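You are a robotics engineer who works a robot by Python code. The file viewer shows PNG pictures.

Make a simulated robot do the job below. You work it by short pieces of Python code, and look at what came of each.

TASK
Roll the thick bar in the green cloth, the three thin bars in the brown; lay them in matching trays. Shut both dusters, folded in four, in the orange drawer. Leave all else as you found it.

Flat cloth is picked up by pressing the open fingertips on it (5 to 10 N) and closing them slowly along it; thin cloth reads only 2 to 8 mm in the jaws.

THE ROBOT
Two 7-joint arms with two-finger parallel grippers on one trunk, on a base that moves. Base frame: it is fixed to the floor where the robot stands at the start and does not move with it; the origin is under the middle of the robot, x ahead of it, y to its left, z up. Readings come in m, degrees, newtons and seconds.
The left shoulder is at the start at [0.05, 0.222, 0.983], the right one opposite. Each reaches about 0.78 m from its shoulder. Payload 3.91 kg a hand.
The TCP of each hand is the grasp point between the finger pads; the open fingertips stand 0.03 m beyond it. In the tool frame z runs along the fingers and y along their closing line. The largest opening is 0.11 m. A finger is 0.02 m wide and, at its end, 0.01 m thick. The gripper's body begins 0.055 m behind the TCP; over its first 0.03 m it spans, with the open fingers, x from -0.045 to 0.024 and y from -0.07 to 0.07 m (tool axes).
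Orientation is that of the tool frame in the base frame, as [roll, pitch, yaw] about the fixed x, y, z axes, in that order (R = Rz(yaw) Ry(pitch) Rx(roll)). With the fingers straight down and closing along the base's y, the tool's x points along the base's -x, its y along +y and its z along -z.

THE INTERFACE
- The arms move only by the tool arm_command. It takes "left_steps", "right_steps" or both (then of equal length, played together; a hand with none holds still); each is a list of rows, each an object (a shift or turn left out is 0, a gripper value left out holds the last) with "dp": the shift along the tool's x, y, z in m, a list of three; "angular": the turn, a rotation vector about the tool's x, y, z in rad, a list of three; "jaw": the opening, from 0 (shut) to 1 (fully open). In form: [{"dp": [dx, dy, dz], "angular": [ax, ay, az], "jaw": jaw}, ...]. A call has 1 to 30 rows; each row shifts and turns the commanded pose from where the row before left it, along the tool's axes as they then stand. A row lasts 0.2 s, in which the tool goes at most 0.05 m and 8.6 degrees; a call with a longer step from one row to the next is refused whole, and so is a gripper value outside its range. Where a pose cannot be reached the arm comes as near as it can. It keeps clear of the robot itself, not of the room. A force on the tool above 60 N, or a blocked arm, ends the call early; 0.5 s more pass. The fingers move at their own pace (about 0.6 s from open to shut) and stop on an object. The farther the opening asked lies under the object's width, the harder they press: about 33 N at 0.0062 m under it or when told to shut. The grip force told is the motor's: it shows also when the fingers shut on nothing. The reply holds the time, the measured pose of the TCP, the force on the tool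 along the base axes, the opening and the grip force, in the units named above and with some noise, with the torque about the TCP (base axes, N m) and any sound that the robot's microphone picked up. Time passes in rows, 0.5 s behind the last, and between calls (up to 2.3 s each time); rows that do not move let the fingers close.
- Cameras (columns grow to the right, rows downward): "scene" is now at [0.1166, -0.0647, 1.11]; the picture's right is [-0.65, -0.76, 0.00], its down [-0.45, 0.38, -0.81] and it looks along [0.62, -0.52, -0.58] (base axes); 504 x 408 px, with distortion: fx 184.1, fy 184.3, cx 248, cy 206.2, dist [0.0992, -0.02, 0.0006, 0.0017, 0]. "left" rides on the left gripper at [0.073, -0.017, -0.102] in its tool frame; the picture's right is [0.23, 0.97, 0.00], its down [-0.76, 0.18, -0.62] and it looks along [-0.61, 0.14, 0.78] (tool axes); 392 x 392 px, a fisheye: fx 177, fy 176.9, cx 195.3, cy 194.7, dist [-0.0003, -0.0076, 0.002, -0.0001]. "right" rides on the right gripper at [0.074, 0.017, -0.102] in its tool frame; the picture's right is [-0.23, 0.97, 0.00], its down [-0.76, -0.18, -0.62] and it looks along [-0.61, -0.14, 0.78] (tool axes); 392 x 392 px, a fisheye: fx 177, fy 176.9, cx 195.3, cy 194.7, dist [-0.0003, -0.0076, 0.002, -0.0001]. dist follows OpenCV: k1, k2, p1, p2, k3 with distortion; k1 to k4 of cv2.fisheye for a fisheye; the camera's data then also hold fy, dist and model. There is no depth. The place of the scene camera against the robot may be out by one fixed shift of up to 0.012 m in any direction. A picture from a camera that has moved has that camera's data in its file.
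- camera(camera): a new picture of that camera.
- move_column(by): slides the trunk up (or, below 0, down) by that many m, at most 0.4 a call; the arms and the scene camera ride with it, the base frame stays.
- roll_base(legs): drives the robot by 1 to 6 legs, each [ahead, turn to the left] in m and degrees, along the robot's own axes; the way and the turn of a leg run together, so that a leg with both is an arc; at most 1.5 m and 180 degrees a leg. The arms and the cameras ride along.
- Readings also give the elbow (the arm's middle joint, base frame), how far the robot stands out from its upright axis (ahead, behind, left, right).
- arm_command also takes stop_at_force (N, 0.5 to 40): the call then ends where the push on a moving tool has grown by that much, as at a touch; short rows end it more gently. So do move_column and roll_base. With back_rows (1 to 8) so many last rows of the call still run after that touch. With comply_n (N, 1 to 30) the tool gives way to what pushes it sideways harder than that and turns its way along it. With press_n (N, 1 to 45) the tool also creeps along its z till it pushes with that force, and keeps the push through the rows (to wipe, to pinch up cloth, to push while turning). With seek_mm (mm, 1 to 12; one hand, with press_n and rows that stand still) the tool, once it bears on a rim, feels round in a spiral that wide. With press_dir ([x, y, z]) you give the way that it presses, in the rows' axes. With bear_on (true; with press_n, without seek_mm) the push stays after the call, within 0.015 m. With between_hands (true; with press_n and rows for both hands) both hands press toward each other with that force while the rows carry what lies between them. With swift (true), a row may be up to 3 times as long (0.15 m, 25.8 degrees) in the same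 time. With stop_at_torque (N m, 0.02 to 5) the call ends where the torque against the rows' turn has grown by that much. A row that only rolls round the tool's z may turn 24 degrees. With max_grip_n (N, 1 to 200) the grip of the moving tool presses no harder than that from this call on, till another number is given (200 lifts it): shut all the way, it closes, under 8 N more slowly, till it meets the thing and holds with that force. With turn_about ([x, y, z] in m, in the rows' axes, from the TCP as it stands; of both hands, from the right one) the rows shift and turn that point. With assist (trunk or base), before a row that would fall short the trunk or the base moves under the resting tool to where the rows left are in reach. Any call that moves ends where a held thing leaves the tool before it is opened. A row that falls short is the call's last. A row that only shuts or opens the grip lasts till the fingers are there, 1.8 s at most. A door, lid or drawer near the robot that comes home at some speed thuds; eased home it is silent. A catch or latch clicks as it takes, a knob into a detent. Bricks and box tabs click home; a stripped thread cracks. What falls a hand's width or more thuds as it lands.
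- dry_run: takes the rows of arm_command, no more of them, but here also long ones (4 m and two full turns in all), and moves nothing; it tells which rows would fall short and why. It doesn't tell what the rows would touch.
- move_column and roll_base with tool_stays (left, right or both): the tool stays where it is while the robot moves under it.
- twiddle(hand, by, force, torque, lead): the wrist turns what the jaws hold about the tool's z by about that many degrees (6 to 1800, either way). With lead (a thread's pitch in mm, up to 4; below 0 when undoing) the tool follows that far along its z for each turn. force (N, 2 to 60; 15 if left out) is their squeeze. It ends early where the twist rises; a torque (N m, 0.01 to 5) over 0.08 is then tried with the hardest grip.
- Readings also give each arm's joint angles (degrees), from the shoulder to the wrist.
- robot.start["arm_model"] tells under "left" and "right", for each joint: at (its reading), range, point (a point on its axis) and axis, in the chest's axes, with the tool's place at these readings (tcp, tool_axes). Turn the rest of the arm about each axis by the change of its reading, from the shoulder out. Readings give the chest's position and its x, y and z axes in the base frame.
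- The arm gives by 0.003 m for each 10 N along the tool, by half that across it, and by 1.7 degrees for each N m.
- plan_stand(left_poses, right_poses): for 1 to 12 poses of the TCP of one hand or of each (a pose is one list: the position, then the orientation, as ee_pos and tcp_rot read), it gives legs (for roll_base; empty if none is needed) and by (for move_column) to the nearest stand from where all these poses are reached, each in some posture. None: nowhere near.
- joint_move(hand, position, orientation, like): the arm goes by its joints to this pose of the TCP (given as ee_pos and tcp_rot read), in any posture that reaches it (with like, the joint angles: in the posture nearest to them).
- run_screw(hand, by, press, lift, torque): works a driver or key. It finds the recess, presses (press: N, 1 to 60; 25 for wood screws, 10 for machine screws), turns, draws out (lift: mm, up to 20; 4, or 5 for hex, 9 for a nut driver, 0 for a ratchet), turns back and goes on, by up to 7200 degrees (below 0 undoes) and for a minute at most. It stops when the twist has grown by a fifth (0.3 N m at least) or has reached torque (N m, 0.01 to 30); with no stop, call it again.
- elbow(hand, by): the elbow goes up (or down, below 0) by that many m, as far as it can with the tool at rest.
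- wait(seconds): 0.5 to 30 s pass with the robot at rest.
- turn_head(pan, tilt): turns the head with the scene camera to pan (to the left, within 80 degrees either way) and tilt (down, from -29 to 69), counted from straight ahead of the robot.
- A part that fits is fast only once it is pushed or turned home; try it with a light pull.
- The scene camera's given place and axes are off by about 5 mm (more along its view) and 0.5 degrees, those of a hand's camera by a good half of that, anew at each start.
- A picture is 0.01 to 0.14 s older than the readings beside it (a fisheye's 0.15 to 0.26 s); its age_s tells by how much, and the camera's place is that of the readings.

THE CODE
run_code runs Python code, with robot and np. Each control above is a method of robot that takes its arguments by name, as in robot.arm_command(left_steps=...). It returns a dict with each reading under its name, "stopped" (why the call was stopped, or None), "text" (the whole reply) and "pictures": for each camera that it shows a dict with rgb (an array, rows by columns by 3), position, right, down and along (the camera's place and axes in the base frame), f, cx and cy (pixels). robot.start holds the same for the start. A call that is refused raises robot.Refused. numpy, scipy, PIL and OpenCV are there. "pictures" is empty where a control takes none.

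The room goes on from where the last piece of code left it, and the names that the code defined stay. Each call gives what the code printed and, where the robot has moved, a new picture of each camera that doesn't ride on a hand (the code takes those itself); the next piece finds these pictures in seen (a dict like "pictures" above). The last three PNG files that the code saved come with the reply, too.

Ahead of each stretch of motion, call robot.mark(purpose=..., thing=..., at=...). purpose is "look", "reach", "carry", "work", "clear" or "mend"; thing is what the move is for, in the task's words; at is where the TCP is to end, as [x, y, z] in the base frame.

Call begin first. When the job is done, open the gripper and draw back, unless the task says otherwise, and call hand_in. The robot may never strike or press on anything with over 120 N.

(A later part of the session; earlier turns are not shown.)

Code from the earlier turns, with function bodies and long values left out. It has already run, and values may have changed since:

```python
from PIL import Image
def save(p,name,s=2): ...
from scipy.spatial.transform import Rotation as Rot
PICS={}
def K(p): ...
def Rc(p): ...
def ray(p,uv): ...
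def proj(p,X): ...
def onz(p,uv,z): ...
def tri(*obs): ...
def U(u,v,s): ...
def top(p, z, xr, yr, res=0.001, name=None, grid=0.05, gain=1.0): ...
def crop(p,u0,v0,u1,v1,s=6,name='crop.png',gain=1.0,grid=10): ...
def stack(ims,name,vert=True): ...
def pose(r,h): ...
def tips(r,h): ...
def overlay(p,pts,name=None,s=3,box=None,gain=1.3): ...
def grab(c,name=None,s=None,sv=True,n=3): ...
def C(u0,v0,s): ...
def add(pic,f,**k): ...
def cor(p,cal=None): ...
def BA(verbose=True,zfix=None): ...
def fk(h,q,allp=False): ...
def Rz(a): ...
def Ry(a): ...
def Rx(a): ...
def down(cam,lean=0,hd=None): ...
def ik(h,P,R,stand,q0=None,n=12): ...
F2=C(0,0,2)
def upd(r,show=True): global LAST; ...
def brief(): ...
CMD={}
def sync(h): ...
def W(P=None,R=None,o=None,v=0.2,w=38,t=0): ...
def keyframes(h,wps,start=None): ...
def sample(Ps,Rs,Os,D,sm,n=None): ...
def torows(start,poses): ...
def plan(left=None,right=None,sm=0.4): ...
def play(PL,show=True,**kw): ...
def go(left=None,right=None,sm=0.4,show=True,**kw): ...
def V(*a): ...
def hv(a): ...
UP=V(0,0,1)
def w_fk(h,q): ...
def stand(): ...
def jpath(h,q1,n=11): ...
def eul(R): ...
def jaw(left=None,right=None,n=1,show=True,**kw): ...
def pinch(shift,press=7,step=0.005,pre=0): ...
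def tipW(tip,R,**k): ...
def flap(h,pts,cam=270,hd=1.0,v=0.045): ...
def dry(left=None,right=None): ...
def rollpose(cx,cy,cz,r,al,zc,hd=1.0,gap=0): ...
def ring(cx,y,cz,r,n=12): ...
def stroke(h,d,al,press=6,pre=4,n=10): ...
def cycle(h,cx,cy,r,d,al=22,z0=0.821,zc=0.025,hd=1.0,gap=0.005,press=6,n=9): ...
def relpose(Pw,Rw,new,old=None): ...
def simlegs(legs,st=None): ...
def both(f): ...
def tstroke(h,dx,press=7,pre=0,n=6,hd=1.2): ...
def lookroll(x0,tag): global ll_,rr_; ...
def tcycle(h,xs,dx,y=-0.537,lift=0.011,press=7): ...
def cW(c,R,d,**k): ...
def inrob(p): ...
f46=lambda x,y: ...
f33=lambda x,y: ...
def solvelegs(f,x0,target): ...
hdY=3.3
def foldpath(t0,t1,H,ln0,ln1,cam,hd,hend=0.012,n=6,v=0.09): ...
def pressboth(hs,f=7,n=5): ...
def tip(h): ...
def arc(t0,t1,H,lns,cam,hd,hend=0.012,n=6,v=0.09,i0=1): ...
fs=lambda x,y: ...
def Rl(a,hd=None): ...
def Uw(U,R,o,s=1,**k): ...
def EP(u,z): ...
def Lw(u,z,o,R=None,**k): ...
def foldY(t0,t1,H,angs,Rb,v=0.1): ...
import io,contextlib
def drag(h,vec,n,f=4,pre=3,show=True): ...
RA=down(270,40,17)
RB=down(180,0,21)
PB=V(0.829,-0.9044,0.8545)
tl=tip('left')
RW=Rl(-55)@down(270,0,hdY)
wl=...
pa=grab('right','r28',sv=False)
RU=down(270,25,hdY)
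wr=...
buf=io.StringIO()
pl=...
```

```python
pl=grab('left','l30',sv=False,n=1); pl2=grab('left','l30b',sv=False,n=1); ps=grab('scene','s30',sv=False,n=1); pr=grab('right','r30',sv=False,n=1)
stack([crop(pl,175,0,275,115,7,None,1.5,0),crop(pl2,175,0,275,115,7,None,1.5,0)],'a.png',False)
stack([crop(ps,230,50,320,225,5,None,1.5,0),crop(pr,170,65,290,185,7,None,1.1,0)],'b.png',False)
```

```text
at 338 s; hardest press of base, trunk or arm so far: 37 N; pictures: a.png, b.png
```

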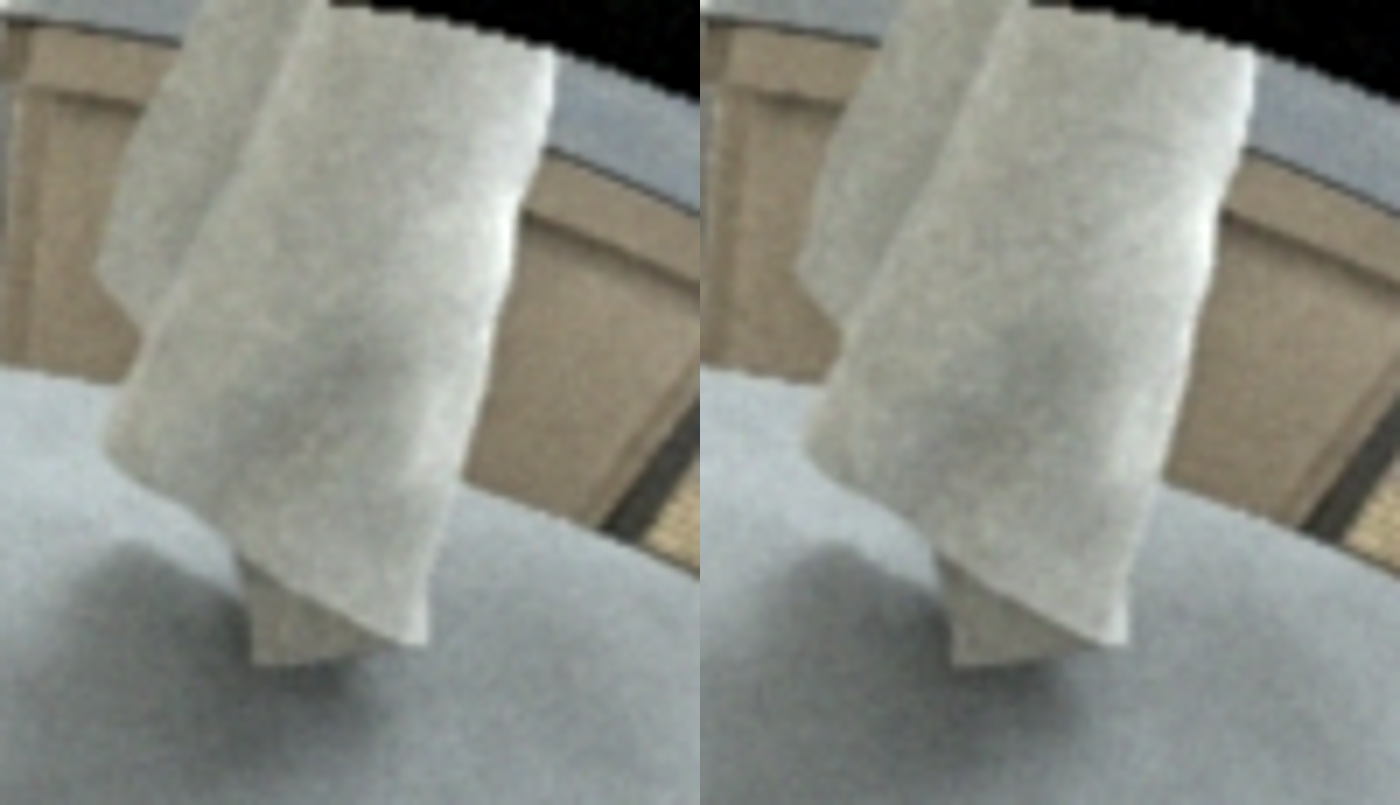

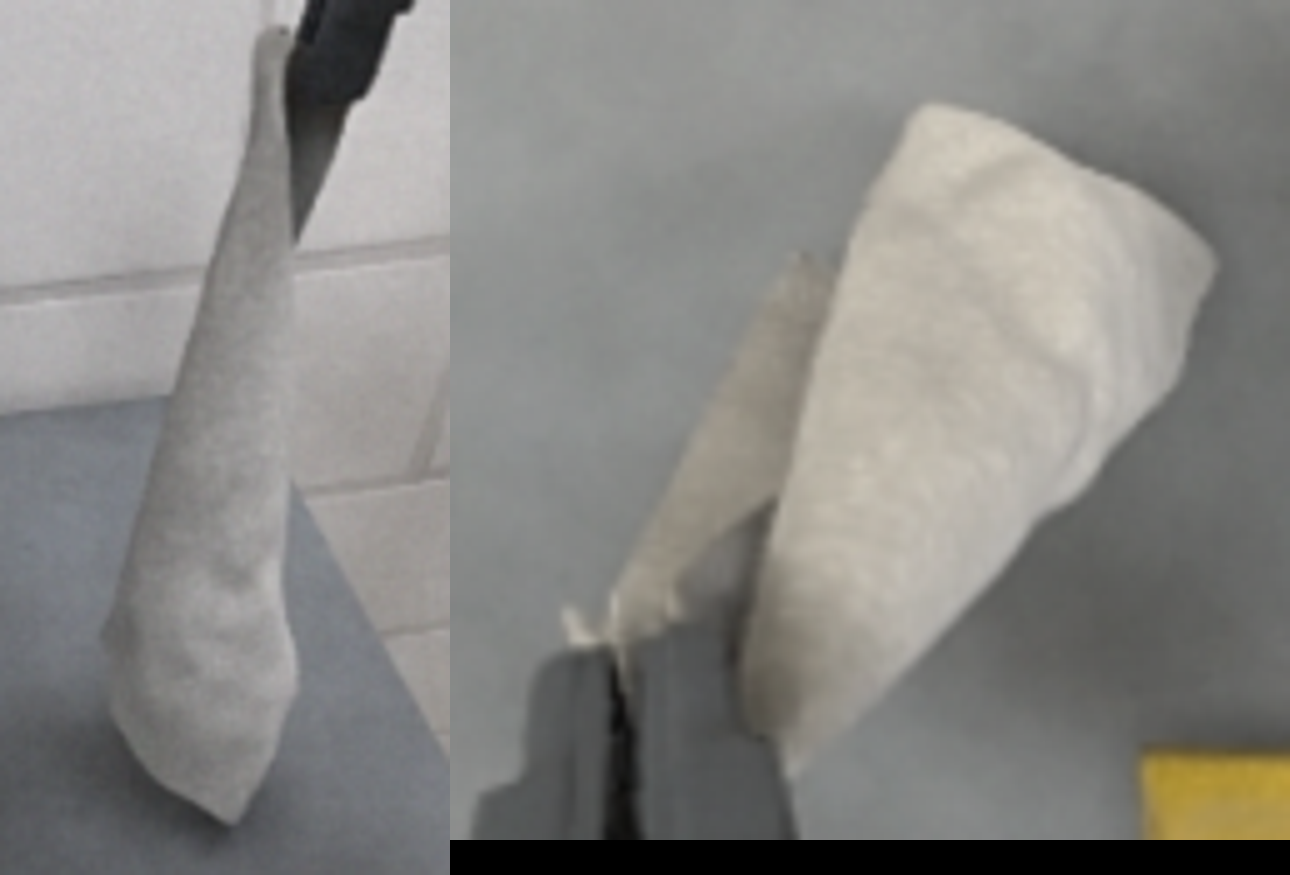

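```python
pl=grab('left','l30',sv=False,n=6); ps=grab('scene','s30',sv=False,n=6); pr=grab('right','r30',sv=False,n=6)
cl=C(175,0,7); cs=C(230,50,5); cr=C(170,65,7)
print('A',tri((cor(pl),cl(103,440)),(cor(ps),cs(102,635))))
print('front low',tri((cor(pl),cl(425,645)),(cor(ps),cs(232,825)),(cor(pr),cr(1217-450,262))))
print('D',tri((cor(pl),cl(97,268)),(cor(pr),cr(800-450,255))))
print('C',onz(cor(pl),[cl(255,662)],0.822),onz(cor(pl),[cl(255,662)],0.835))
stack([crop(pl,175,0,275,115,8,None,1.5,0),crop(ps,235,140,305,225,10,None,1.6,0)],'a.png',False)
```

```text
A (array([ 0.7888, -0.784 ,  0.9149]), [array([1.3, 2.8]), array([ 0.5, -1.8])])
front low (array([ 0.6929, -0.8414,  0.8448]), [array([0.2, 0.3]), array([-0.3, -0.3]), array([ 0.1, -0.4])])
D (array([ 0.8124, -0.8584,  0.9304]), [array([-0.3, -0.1]), array([ 0.3, -0. ])])
C [[ 0.7391 -0.8356  0.822 ]] [[ 0.7403 -0.8201  0.835 ]]
at 338 s; hardest press of base, trunk or arm so far: 37 N; pictures: a.png
```

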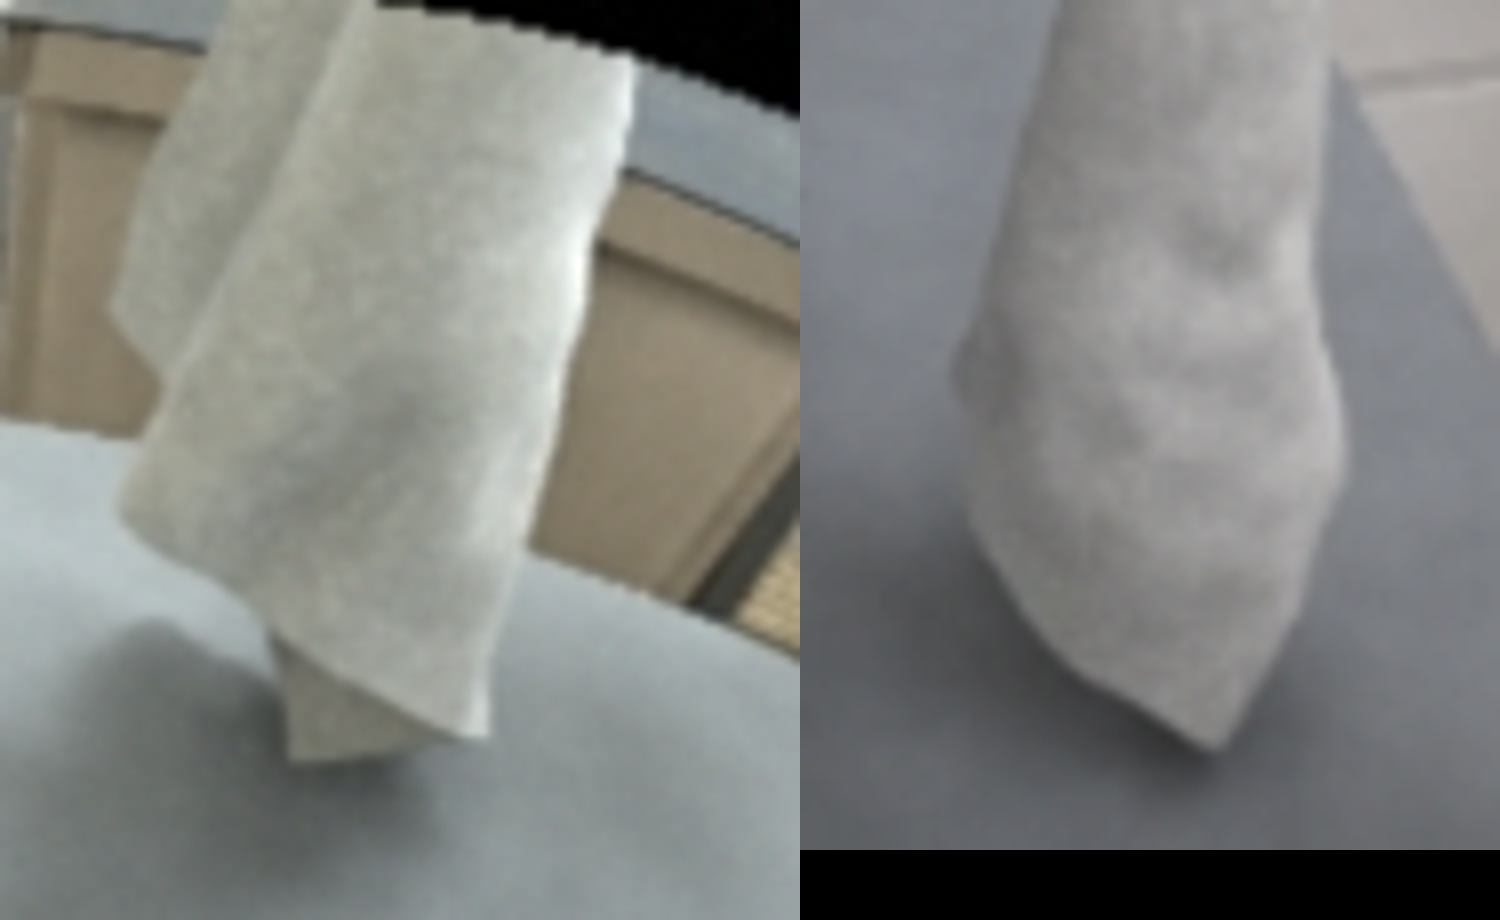

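```python
RU2=Rz(75)@RU; RW2=Rl(-62)@down(270,0,hdY)
wr=[tipW(V(0.775,-0.86,1.182),RU2,w=30)]
wl=[tipW(V(0.72,-0.725,0.945),RW2,o=0.036,v=0.08)]
buf=io.StringIO()
with contextlib.redirect_stdout(buf): dry(left=wl,right=wr)
print(buf.getvalue())
if 'every row' in buf.getvalue():
    robot.mark(purpose='reach',thing='white duster, second corner',at=[0.72,-0.80,0.93])
    go(left=wl,right=wr,sm=0.7)
```

```text
every row is in reach

t 342.1 stopped: None base [0.2915, -0.7072, 3.3] chest 1.1824
  left [0.7194, -0.699, 0.9566] [179.2, -61.6, -85.8] F [-1.5, -0.4, -0.8] open 0.0355 grip 0.1 q [71, 39, -91, 101, -57, 31, -59] elb [0.552, -0.297, 1.102]
  right [0.773, -0.8718, 1.2059] [-154.9, 0.5, -11.8] F [-0.9, 0.9, 2.5] open 0.0022 grip 33.3 q [108, 49, -78, 89, 115, -94, -118] elb [0.568, -1.1271, 1.25]
  >> left joints allow a turn about the tool's z of: [120.0, -310.0]
  >> right joints allow a turn about the tool's z of: [310.0, -50.0]
  >> hardest press of base, trunk or arm so far: 37 N
  >> stops so far: 1
at 342 s; hardest press of base, trunk or arm so far: 37 N; pictures: scene
```

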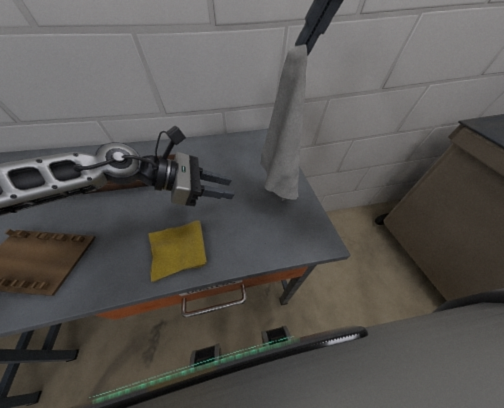

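```python
pl=grab('left','l31',n=4); ps=grab('scene','s31',sv=False,n=4); pr=grab('right','r31',n=4)
crop(ps,190,60,340,260,6,'c.png',1.5,0)
```

```text
at 342 s; hardest press of base, trunk or arm so far: 37 N; pictures: l31.png, r31.png, c.png
```

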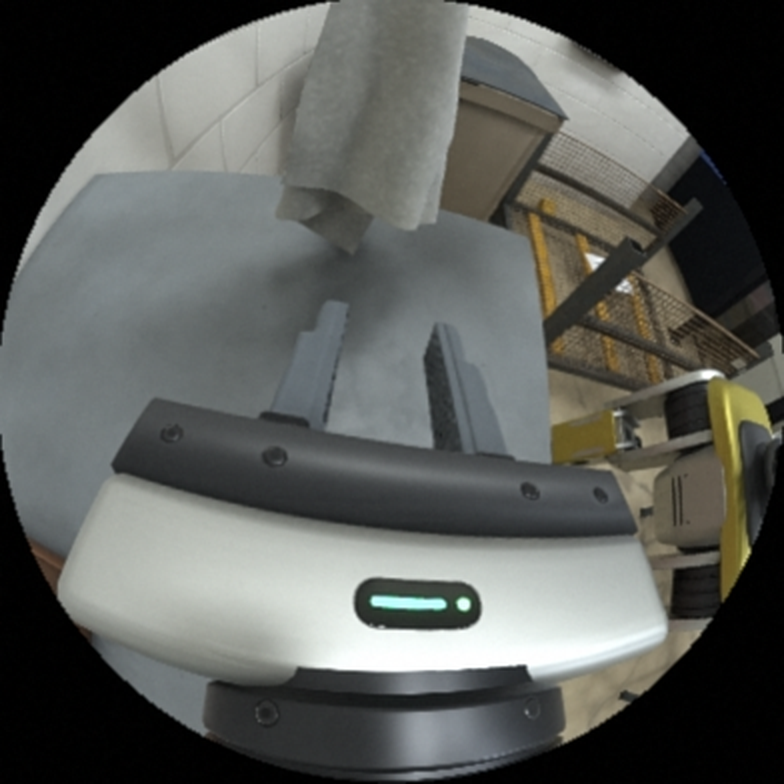

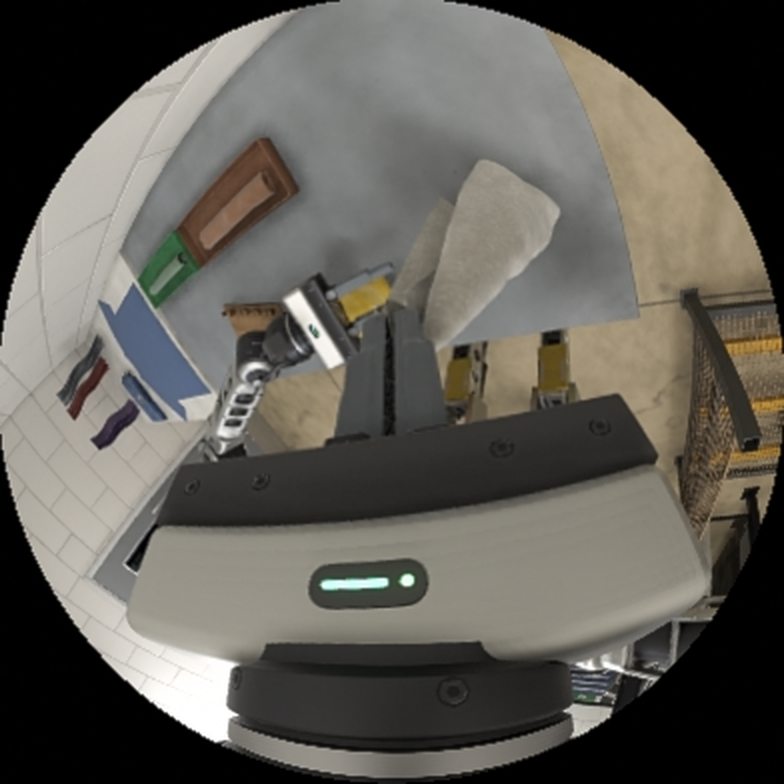

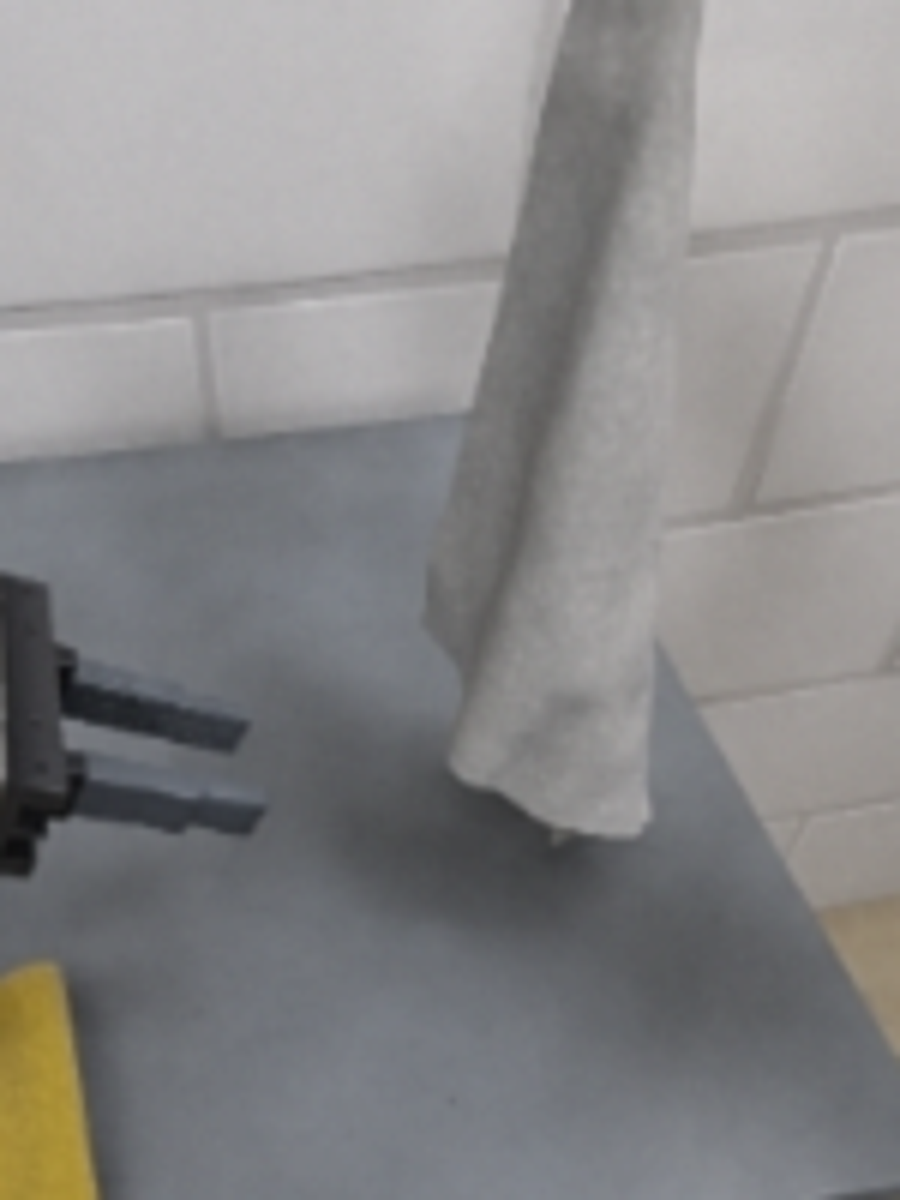

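```python
pl=grab('left','l31',sv=False,n=8); ps=grab('scene','s31',sv=False,n=8)
def enh(p,box,s,lo,hi,name=None):
    u0,v0,u1,v1=box; a=p['rgb'][v0:v1,u0:u1].astype(float)
    a=np.clip((a-lo)/(hi-lo),0,1)*255
    I=Image.fromarray(a.astype(np.uint8)).resize(((u1-u0)*s,(v1-v0)*s),Image.BICUBIC)
    if name: I.save(name)
    return I
enh(pl,(125,0,245,140),8,50,160,'a.png')
enh(ps,(245,25,335,210),6,60,150,'b.png')
```

```text
at 342 s; hardest press of base, trunk or arm so far: 37 N; pictures: a.png, b.png
```

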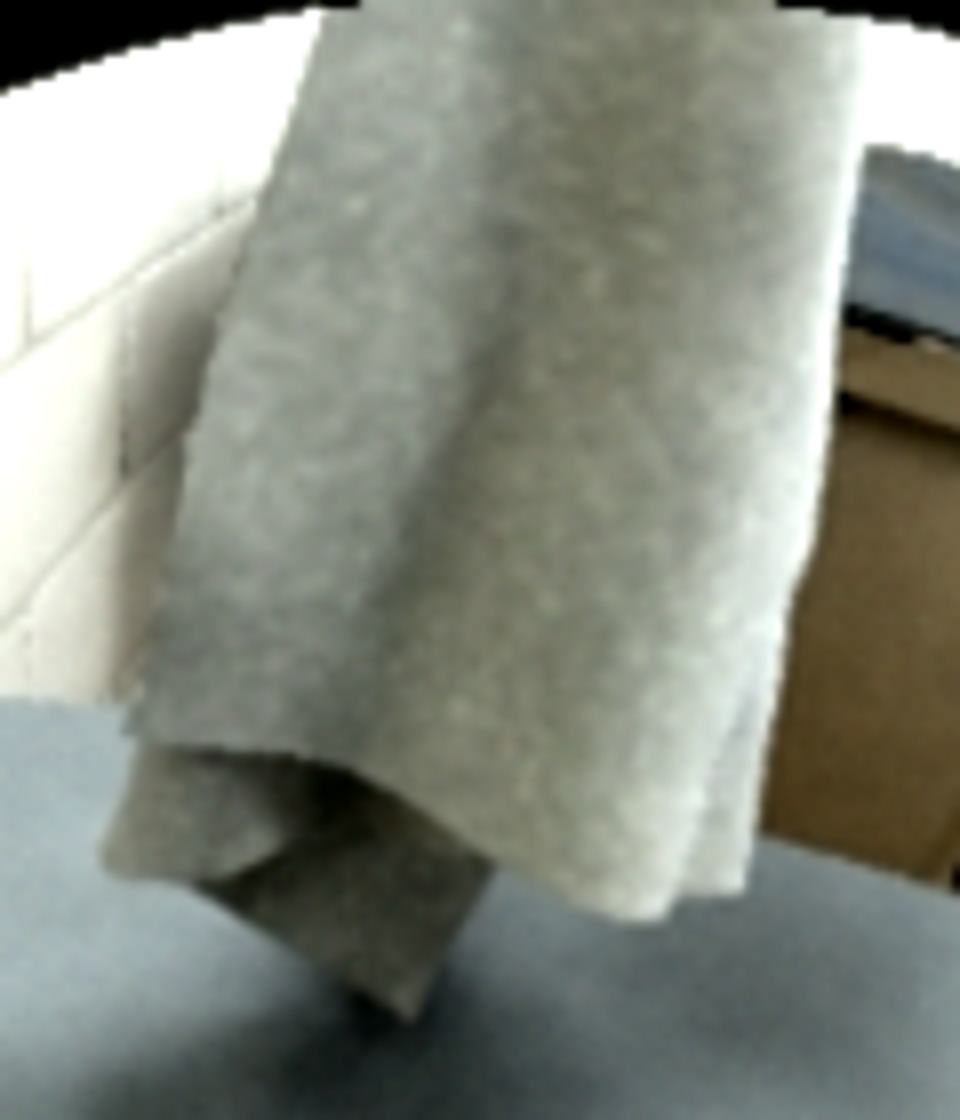

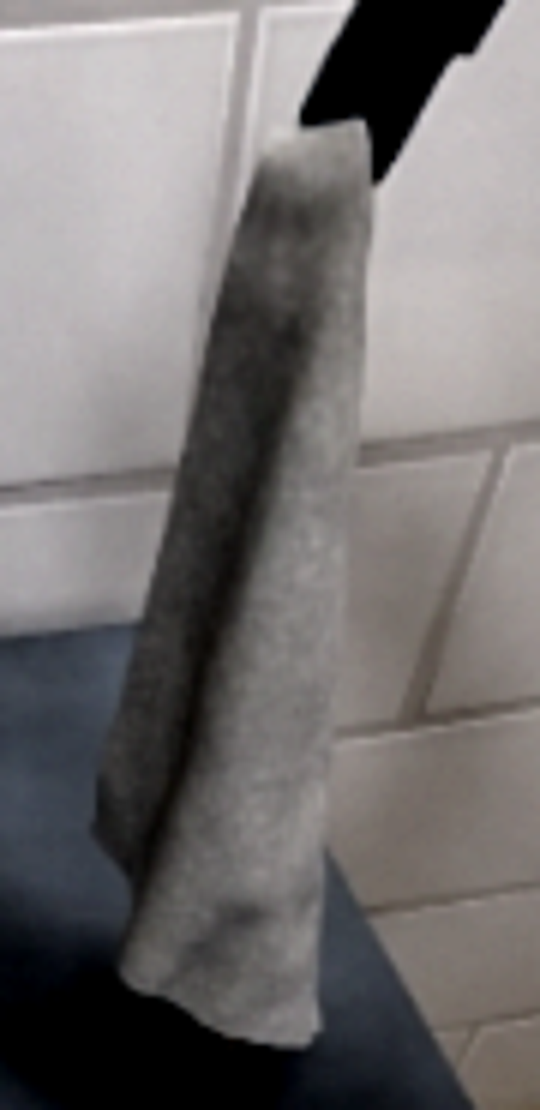

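```python
cl=C(125,0,8); cs=C(245,25,6); pr=PICS['r31']
XA,e=tri((cor(pl),cl(125,738)),(cor(ps),cs(93,828)),(cor(pr),F2(446,199))); print('A',XA,e)
print('fold1',tri((cor(pl),cl(640,920)),(cor(ps),cs(122,975))))
for uv in [(200,745),(280,753),(350,772),(420,815)]:
    best=None
    for t in np.linspace(0,1,41):
        q=cs(93+(135-93)*t,828+(885-828)*t)
        X,e=tri((cor(pl),cl(*uv)),(cor(ps),q)); s=np.abs(e).sum()
        if best is None or s<best[0]: best=(s,t,X)
    print(uv,best)
print('fold3',tri((cor(pl),cl(103,860)),(cor(pr),F2(487,157))))
enh(pr,(180,65,290,185),8,60,220,'a.png')
```

```text
A [ 0.8003 -0.8139  0.9423] [array([ 1. , -0.8]), array([0.6, 0.7]), array([-1.6, -0.7])]
fold1 (array([ 0.7205, -0.8096,  0.9319]), [array([-0.2, -0.6]), array([-0.1,  0.3])])
(200, 745) (np.float64(0.1), np.float64(0.4), array([ 0.7913, -0.8185,  0.9384]))
(280, 753) (np.float64(0.0), np.float64(0.75), array([ 0.7799, -0.8231,  0.9361]))
(350, 772) (np.float64(2.0999999999999996), np.float64(1.0), array([ 0.7697, -0.8254,  0.9348]))
(420, 815) (np.float64(9.7), np.float64(1.0), array([ 0.7593, -0.8206,  0.9385]))
fold3 (array([ 0.825 , -0.8584,  0.8743]), [array([0.1, 0. ]), array([-0., -0.])])
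at 342 s; hardest press of base, trunk or arm so far: 37 N; pictures: a.png
```

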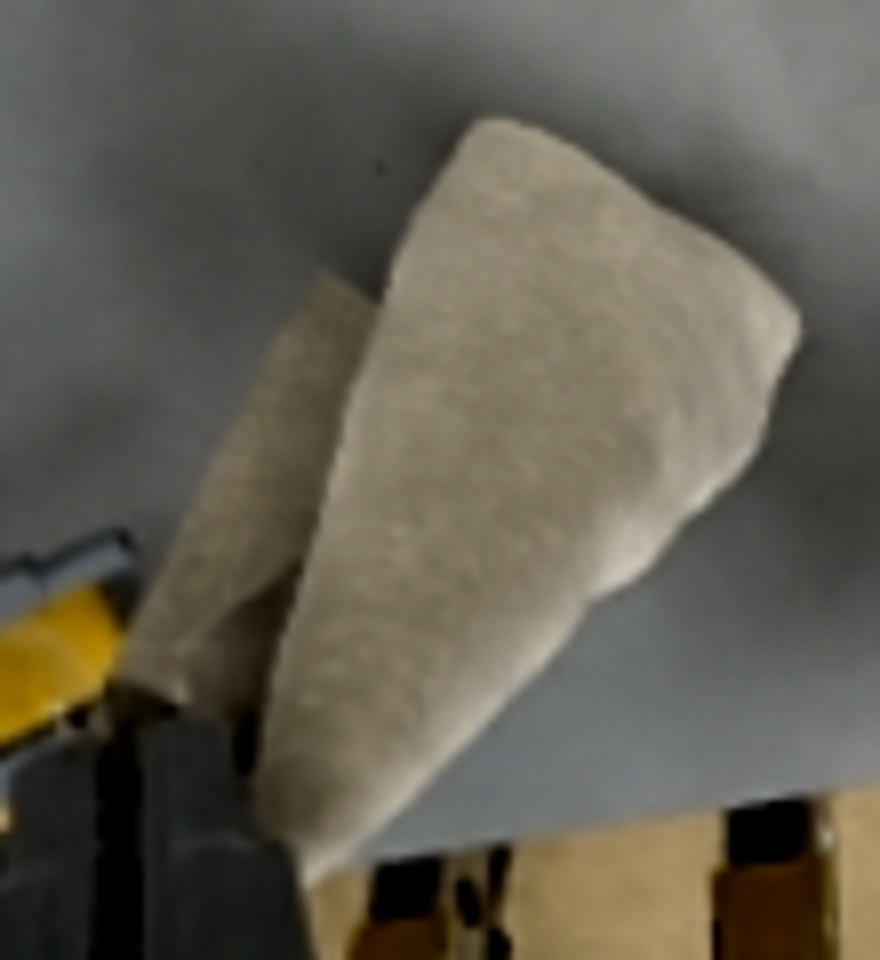

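```python
def Rlean(a,h): return Rz(h)@Ry(-a)@Rz(-h)
Rn=CMD['right'][1]
def rollpath(cam1,lean1,h1,t1,n=6,w=60):
    t0=tip('right'); out=[]
    for i in range(1,n+1):
        s=i/n
        out.append(tipW(t0+(t1-t0)*s,Rlean(25+(lean1-25)*s,78.3+(h1-78.3)*s)@down(345+(cam1-345)*s,0,hdY),w=w))
    return out
print(np.degrees(Rot.from_matrix((Rlean(25,78.3)@down(345,0,hdY)).T@Rn).magnitude()))
for cam1 in (110,95,80):
    w=rollpath(cam1,25,78.3,V(0.765,-0.885,1.178)); dry(right=w)
    print(cam1,ik('right',w[-1]['P'],w[-1]['R'],stand(),[108,49,-78,89,115,-94,130],1))
```

```text
1.7085918973403036e-14
every row is in reach
110 [(array([114.,  54., -86.,  92., 119., -92., 114.]), array([ 0.54, -1.15,  1.26]))]
every row is in reach
95 [(array([115.,  54., -88.,  92., 120., -91., 129.]), array([ 0.54, -1.15,  1.26]))]
every row is in reach
80 [(array([117.,  54., -90.,  92., 121., -90., 143.]), array([ 0.54, -1.15,  1.27]))]
at 342 s; hardest press of base, trunk or arm so far: 37 N; pictures: scene
```

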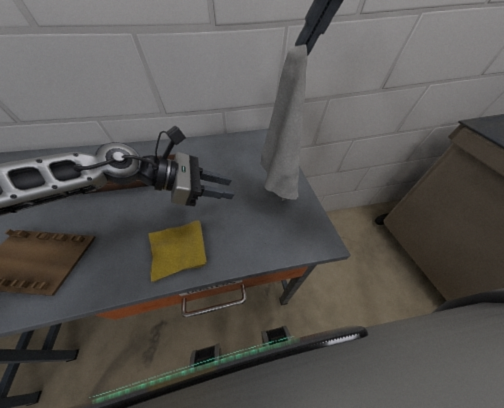

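```python
robot.mark(purpose='mend',thing='white duster, turn the free corner to the left hand',at=[0.763,-0.897,1.205])
go(right=rollpath(95,25,78.3,V(0.765,-0.885,1.178),w=65),sm=0.8,swift=True)
```

```text
t 347.5 stopped: None base [0.2915, -0.7072, 3.3] chest 1.1832
  left [0.7194, -0.6988, 0.9569] [179.2, -61.6, -85.8] F [-0.8, -0.9, -1.1] open 0.0355 grip 0.1 q [71, 39, -91, 101, -57, 31, -59] elb [0.551, -0.297, 1.102]
  right [0.7626, -0.8973, 1.2017] [171.0, -23.4, 100.2] F [5.6, -0.9, -3.2] open 0.0022 grip 33.1 q [129, 53, -108, 92, 128, -83, 123] elb [0.524, -1.144, 1.301]
  >> right joints allow a turn about the tool's z of: [60.0, -300.0]
  >> hardest press of base, trunk or arm so far: 37 N
  >> stops so far: 1
at 348 s; hardest press of base, trunk or arm so far: 37 N; pictures: scene
```

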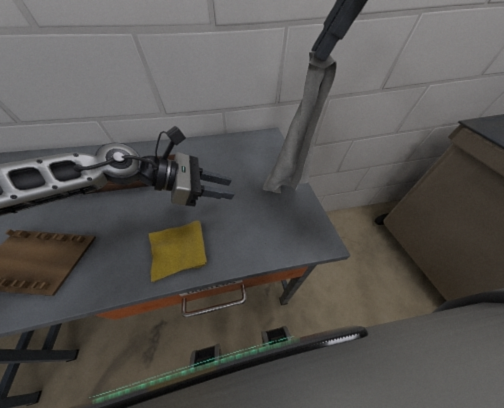

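```python
pl=grab('left','l32',sv=False,n=6); ps=grab('scene','s32',sv=False,n=6); pr=grab('right','r32',n=4)
enh(pl,(120,0,270,150),7,40,170,'a.png')
enh(ps,(235,25,345,220),6,50,160,'b.png')
```

```text
at 350 s; hardest press of base, trunk or arm so far: 37 N; pictures: r32.png, a.png, b.png
```

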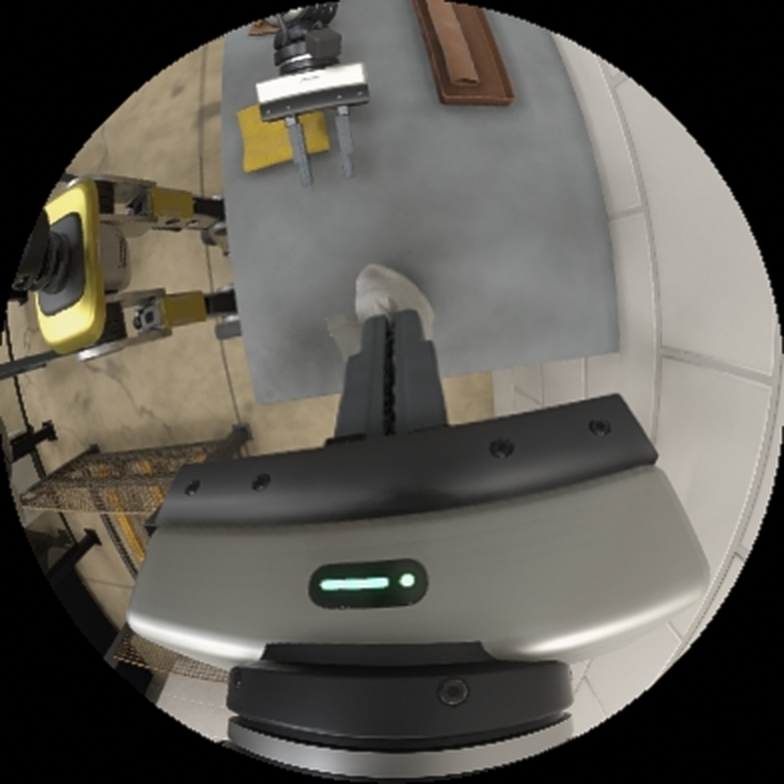

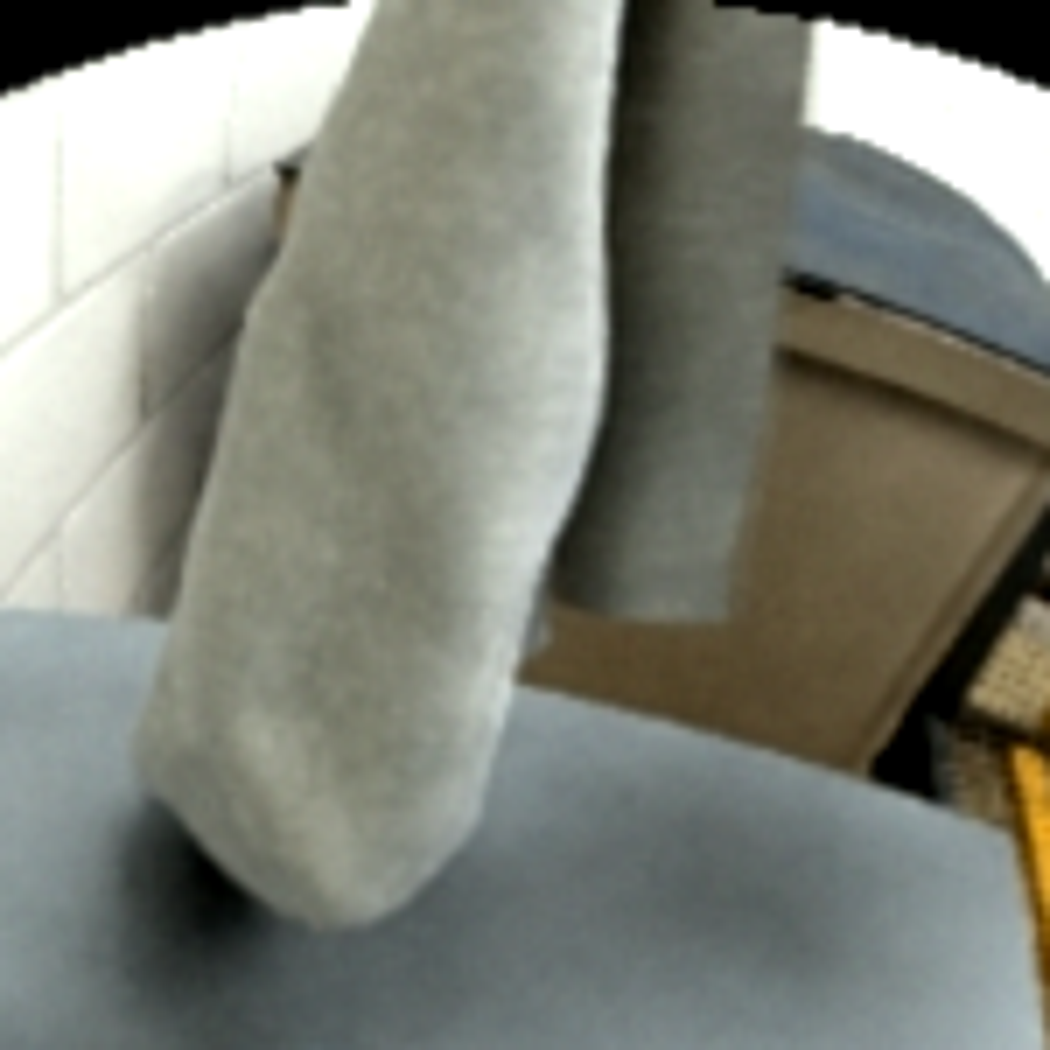

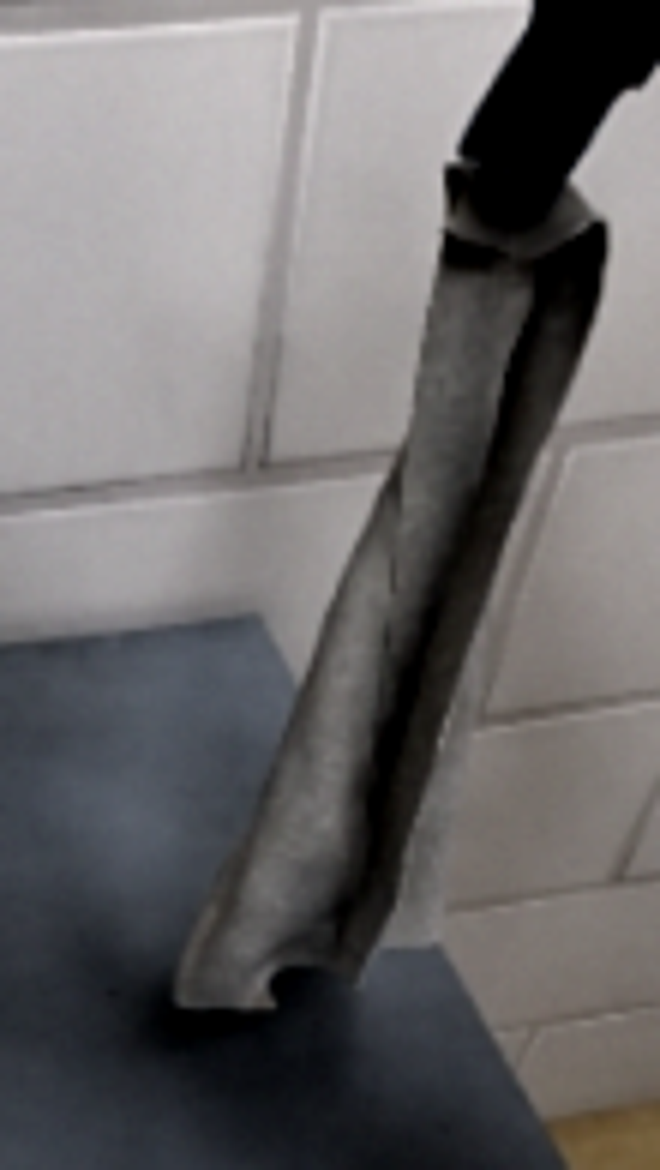

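```python
ps=grab('scene','s32',sv=False,n=10); pr=grab('right','r32',sv=False,n=8); pl=grab('left','l32',sv=False,n=6)
stack([enh(ps,(290,35,350,115),11,20,150),enh(ps,(255,125,325,205),11,20,150)],'a.png',False)
enh(pr,(150,120,235,200),11,30,200,'b.png')
stack([enh(PICS['s31'],(270,25,330,85),10,20,150),enh(PICS['s30'],(265,40,325,100),10,20,150)],'c.png',False)
cl=C(120,0,7); cs=C(235,25,6)
print(tri((cor(pl),cl(725,615)),(cor(ps),cs(360,988))), tip('right'))
```

```text
(array([ 0.7021, -0.8812,  0.9337]), [array([0.1, 0.4]), array([ 0.1, -0.2])]) [ 0.765 -0.885  1.178]
at 350 s; hardest press of base, trunk or arm so far: 37 N; pictures: a.png, b.png, c.png
```

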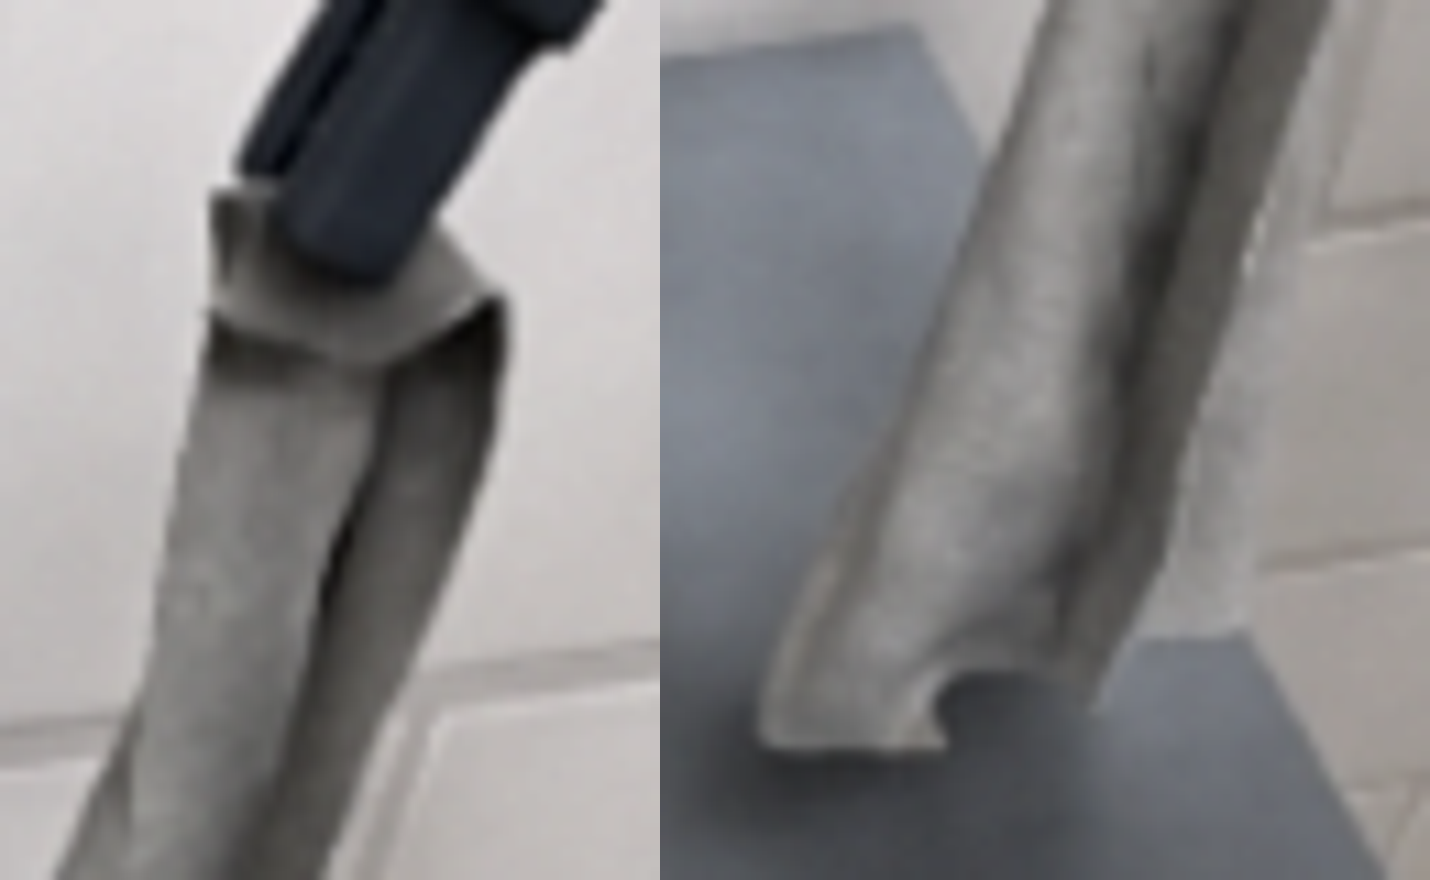

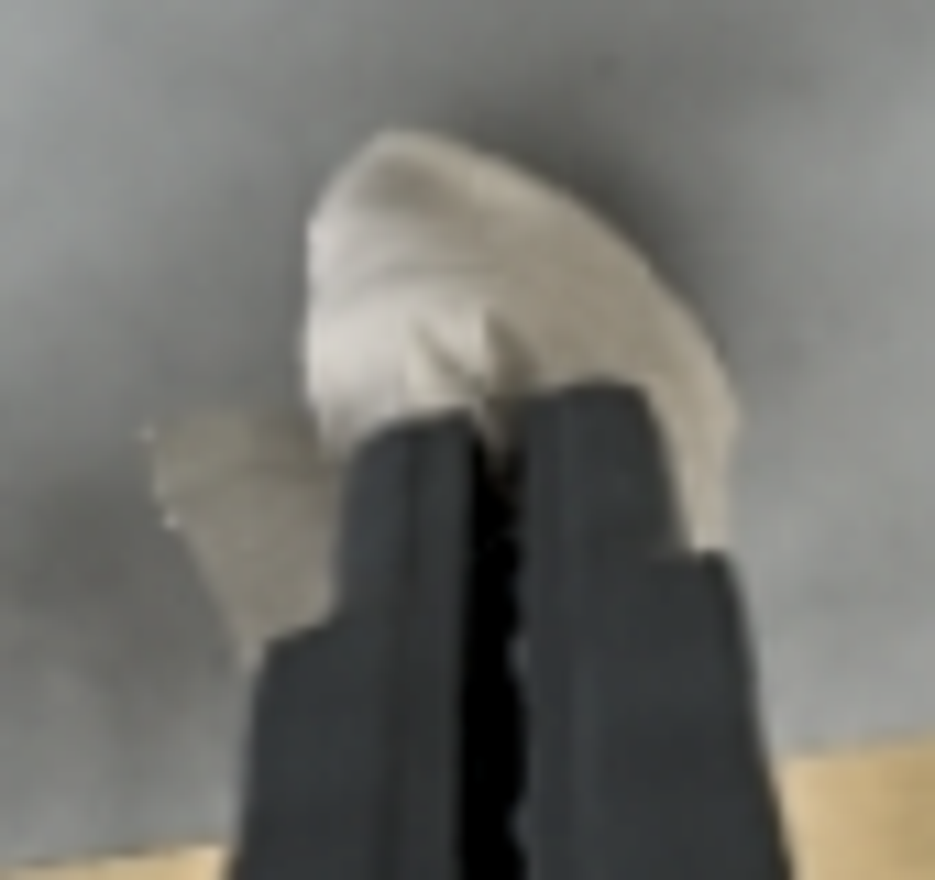

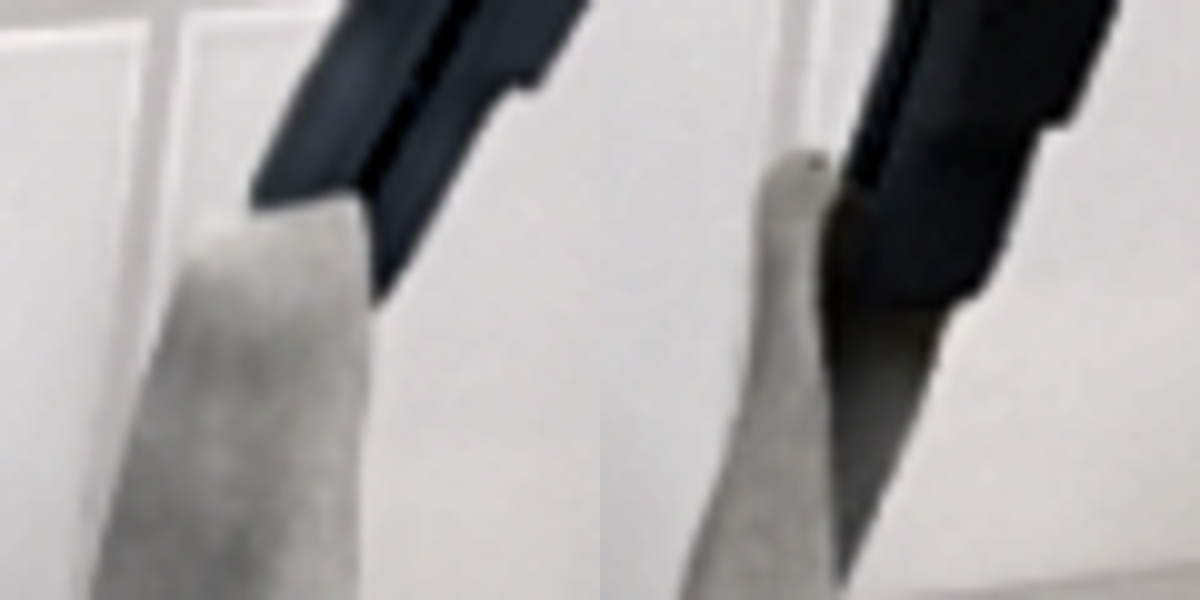

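```python
cs2=C(255,125,11)
XA=V(0.7021,-0.8812,0.9337)
for uv in [(680,622),(620,618),(565,600)]:
    best=None
    for t in np.linspace(0,1,41):
        q=cs2(437+(330-437)*t,712+(668-712)*min(1,t*1.8))
        X,e=tri((cor(pl),cl(*uv)),(cor(ps),q)); s=np.abs(e).sum()
        if best is None or s<best[0]: best=(s,t,X)
    print(uv,best)
print(tri((cor(pl),cl(725,615)),(cor(pr),C(150,120,11)(148,432))))
print(onz(cor(pr),[C(150,120,11)(*q) for q in[(148,432),(230,415),(310,420)]],0.934))
def rollpath2(a0,a1,t1,n=6,w=60):
    t0=tip('right'); out=[]
    for i in range(1,n+1):
        s=i/n; c,l,h=np.array(a0)+(np.array(a1)-np.array(a0))*s
        out.append(tipW(t0+(t1-t0)*s,Rlean(l,h)@down(c,0,hdY),w=w))
    return out
for th in (265,280):
    w=rollpath2((95,25,78.3),(95+th,25,78.3+th-360),V(0.765,-0.885,1.178)); dry(right=w)
    print(th,ik('right',w[-1]['P'],w[-1]['R'],stand(),[119,45,-89,110,95,-93,-115],1))
```

```text
(680, 622) (np.float64(0.0), np.float64(0.325), array([ 0.7112, -0.8752,  0.9326]))
(620, 618) (np.float64(1.7000000000000002), np.float64(0.55), array([ 0.7225, -0.8741,  0.9287]))
(565, 600) (np.float64(6.6), np.float64(0.525), array([ 0.7323, -0.8802,  0.9221]))
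(array([ 0.7029, -0.8827,  0.9333]), [array([-0.5, -0.1]), array([-0.3,  0. ])])
[[ 0.7037 -0.8827  0.934 ]
 [ 0.7208 -0.8812  0.934 ]
 [ 0.7368 -0.884   0.934 ]]
every row is in reach
265 [(array([ 129.,   45., -100.,  107.,   97.,  -95., -120.]), array([ 0.55, -1.11,  1.32]))]
every row is in reach
280 [(array([ 125.,   49.,  -94.,  109.,   96.,  -93., -136.]), array([ 0.54, -1.13,  1.3 ]))]
at 350 s; hardest press of base, trunk or arm so far: 37 N; pictures: scene
```

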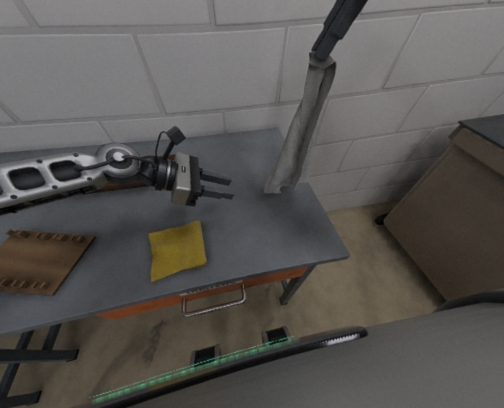

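```python
th=266
robot.mark(purpose='mend',thing='white duster, turn the free corner to the left hand',at=[0.745,-0.885,1.205])
go(right=rollpath2((95,25,78.3),(95+th,25,78.3+th-360),V(0.755,-0.885,1.178),w=65),sm=0.8,swift=True)
```

```text
t 355.9 stopped: None base [0.2915, -0.7072, 3.3] chest 1.1828
  left [0.7194, -0.6987, 0.9569] [179.2, -61.7, -85.8] F [-0.4, -0.4, -1.2] open 0.0355 grip 0.1 q [71, 39, -91, 101, -57, 31, -59] elb [0.551, -0.297, 1.102]
  right [0.7434, -0.881, 1.2024] [170.8, -23.0, 6.2] F [-2.0, 1.7, 1.1] open 0.0019 grip 32.2 q [126, 46, -95, 110, 96, -98, -120] elb [0.55, -1.115, 1.311]
  >> right joints allow a turn about the tool's z of: [290.0, -50.0]
  >> hardest press of base, trunk or arm so far: 37 N
  >> stops so far: 1
at 356 s; hardest press of base, trunk or arm so far: 37 N; pictures: scene
```

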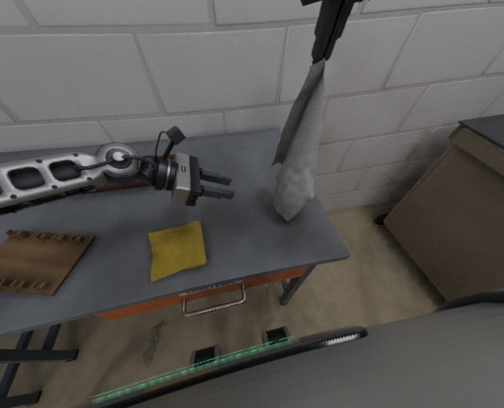

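```python
pl=grab('left','l33',sv=False,n=6); ps=grab('scene','s33',sv=False,n=6); pr=grab('right','r33',sv=False,n=4)
enh(pl,(120,0,270,150),7,40,170,'a.png')
enh(ps,(235,25,345,220),6,30,160,'b.png')
enh(pr,(150,120,235,200),11,30,200,'c.png')
```

```text
at 357 s; hardest press of base, trunk or arm so far: 37 N; pictures: a.png, b.png, c.png
```

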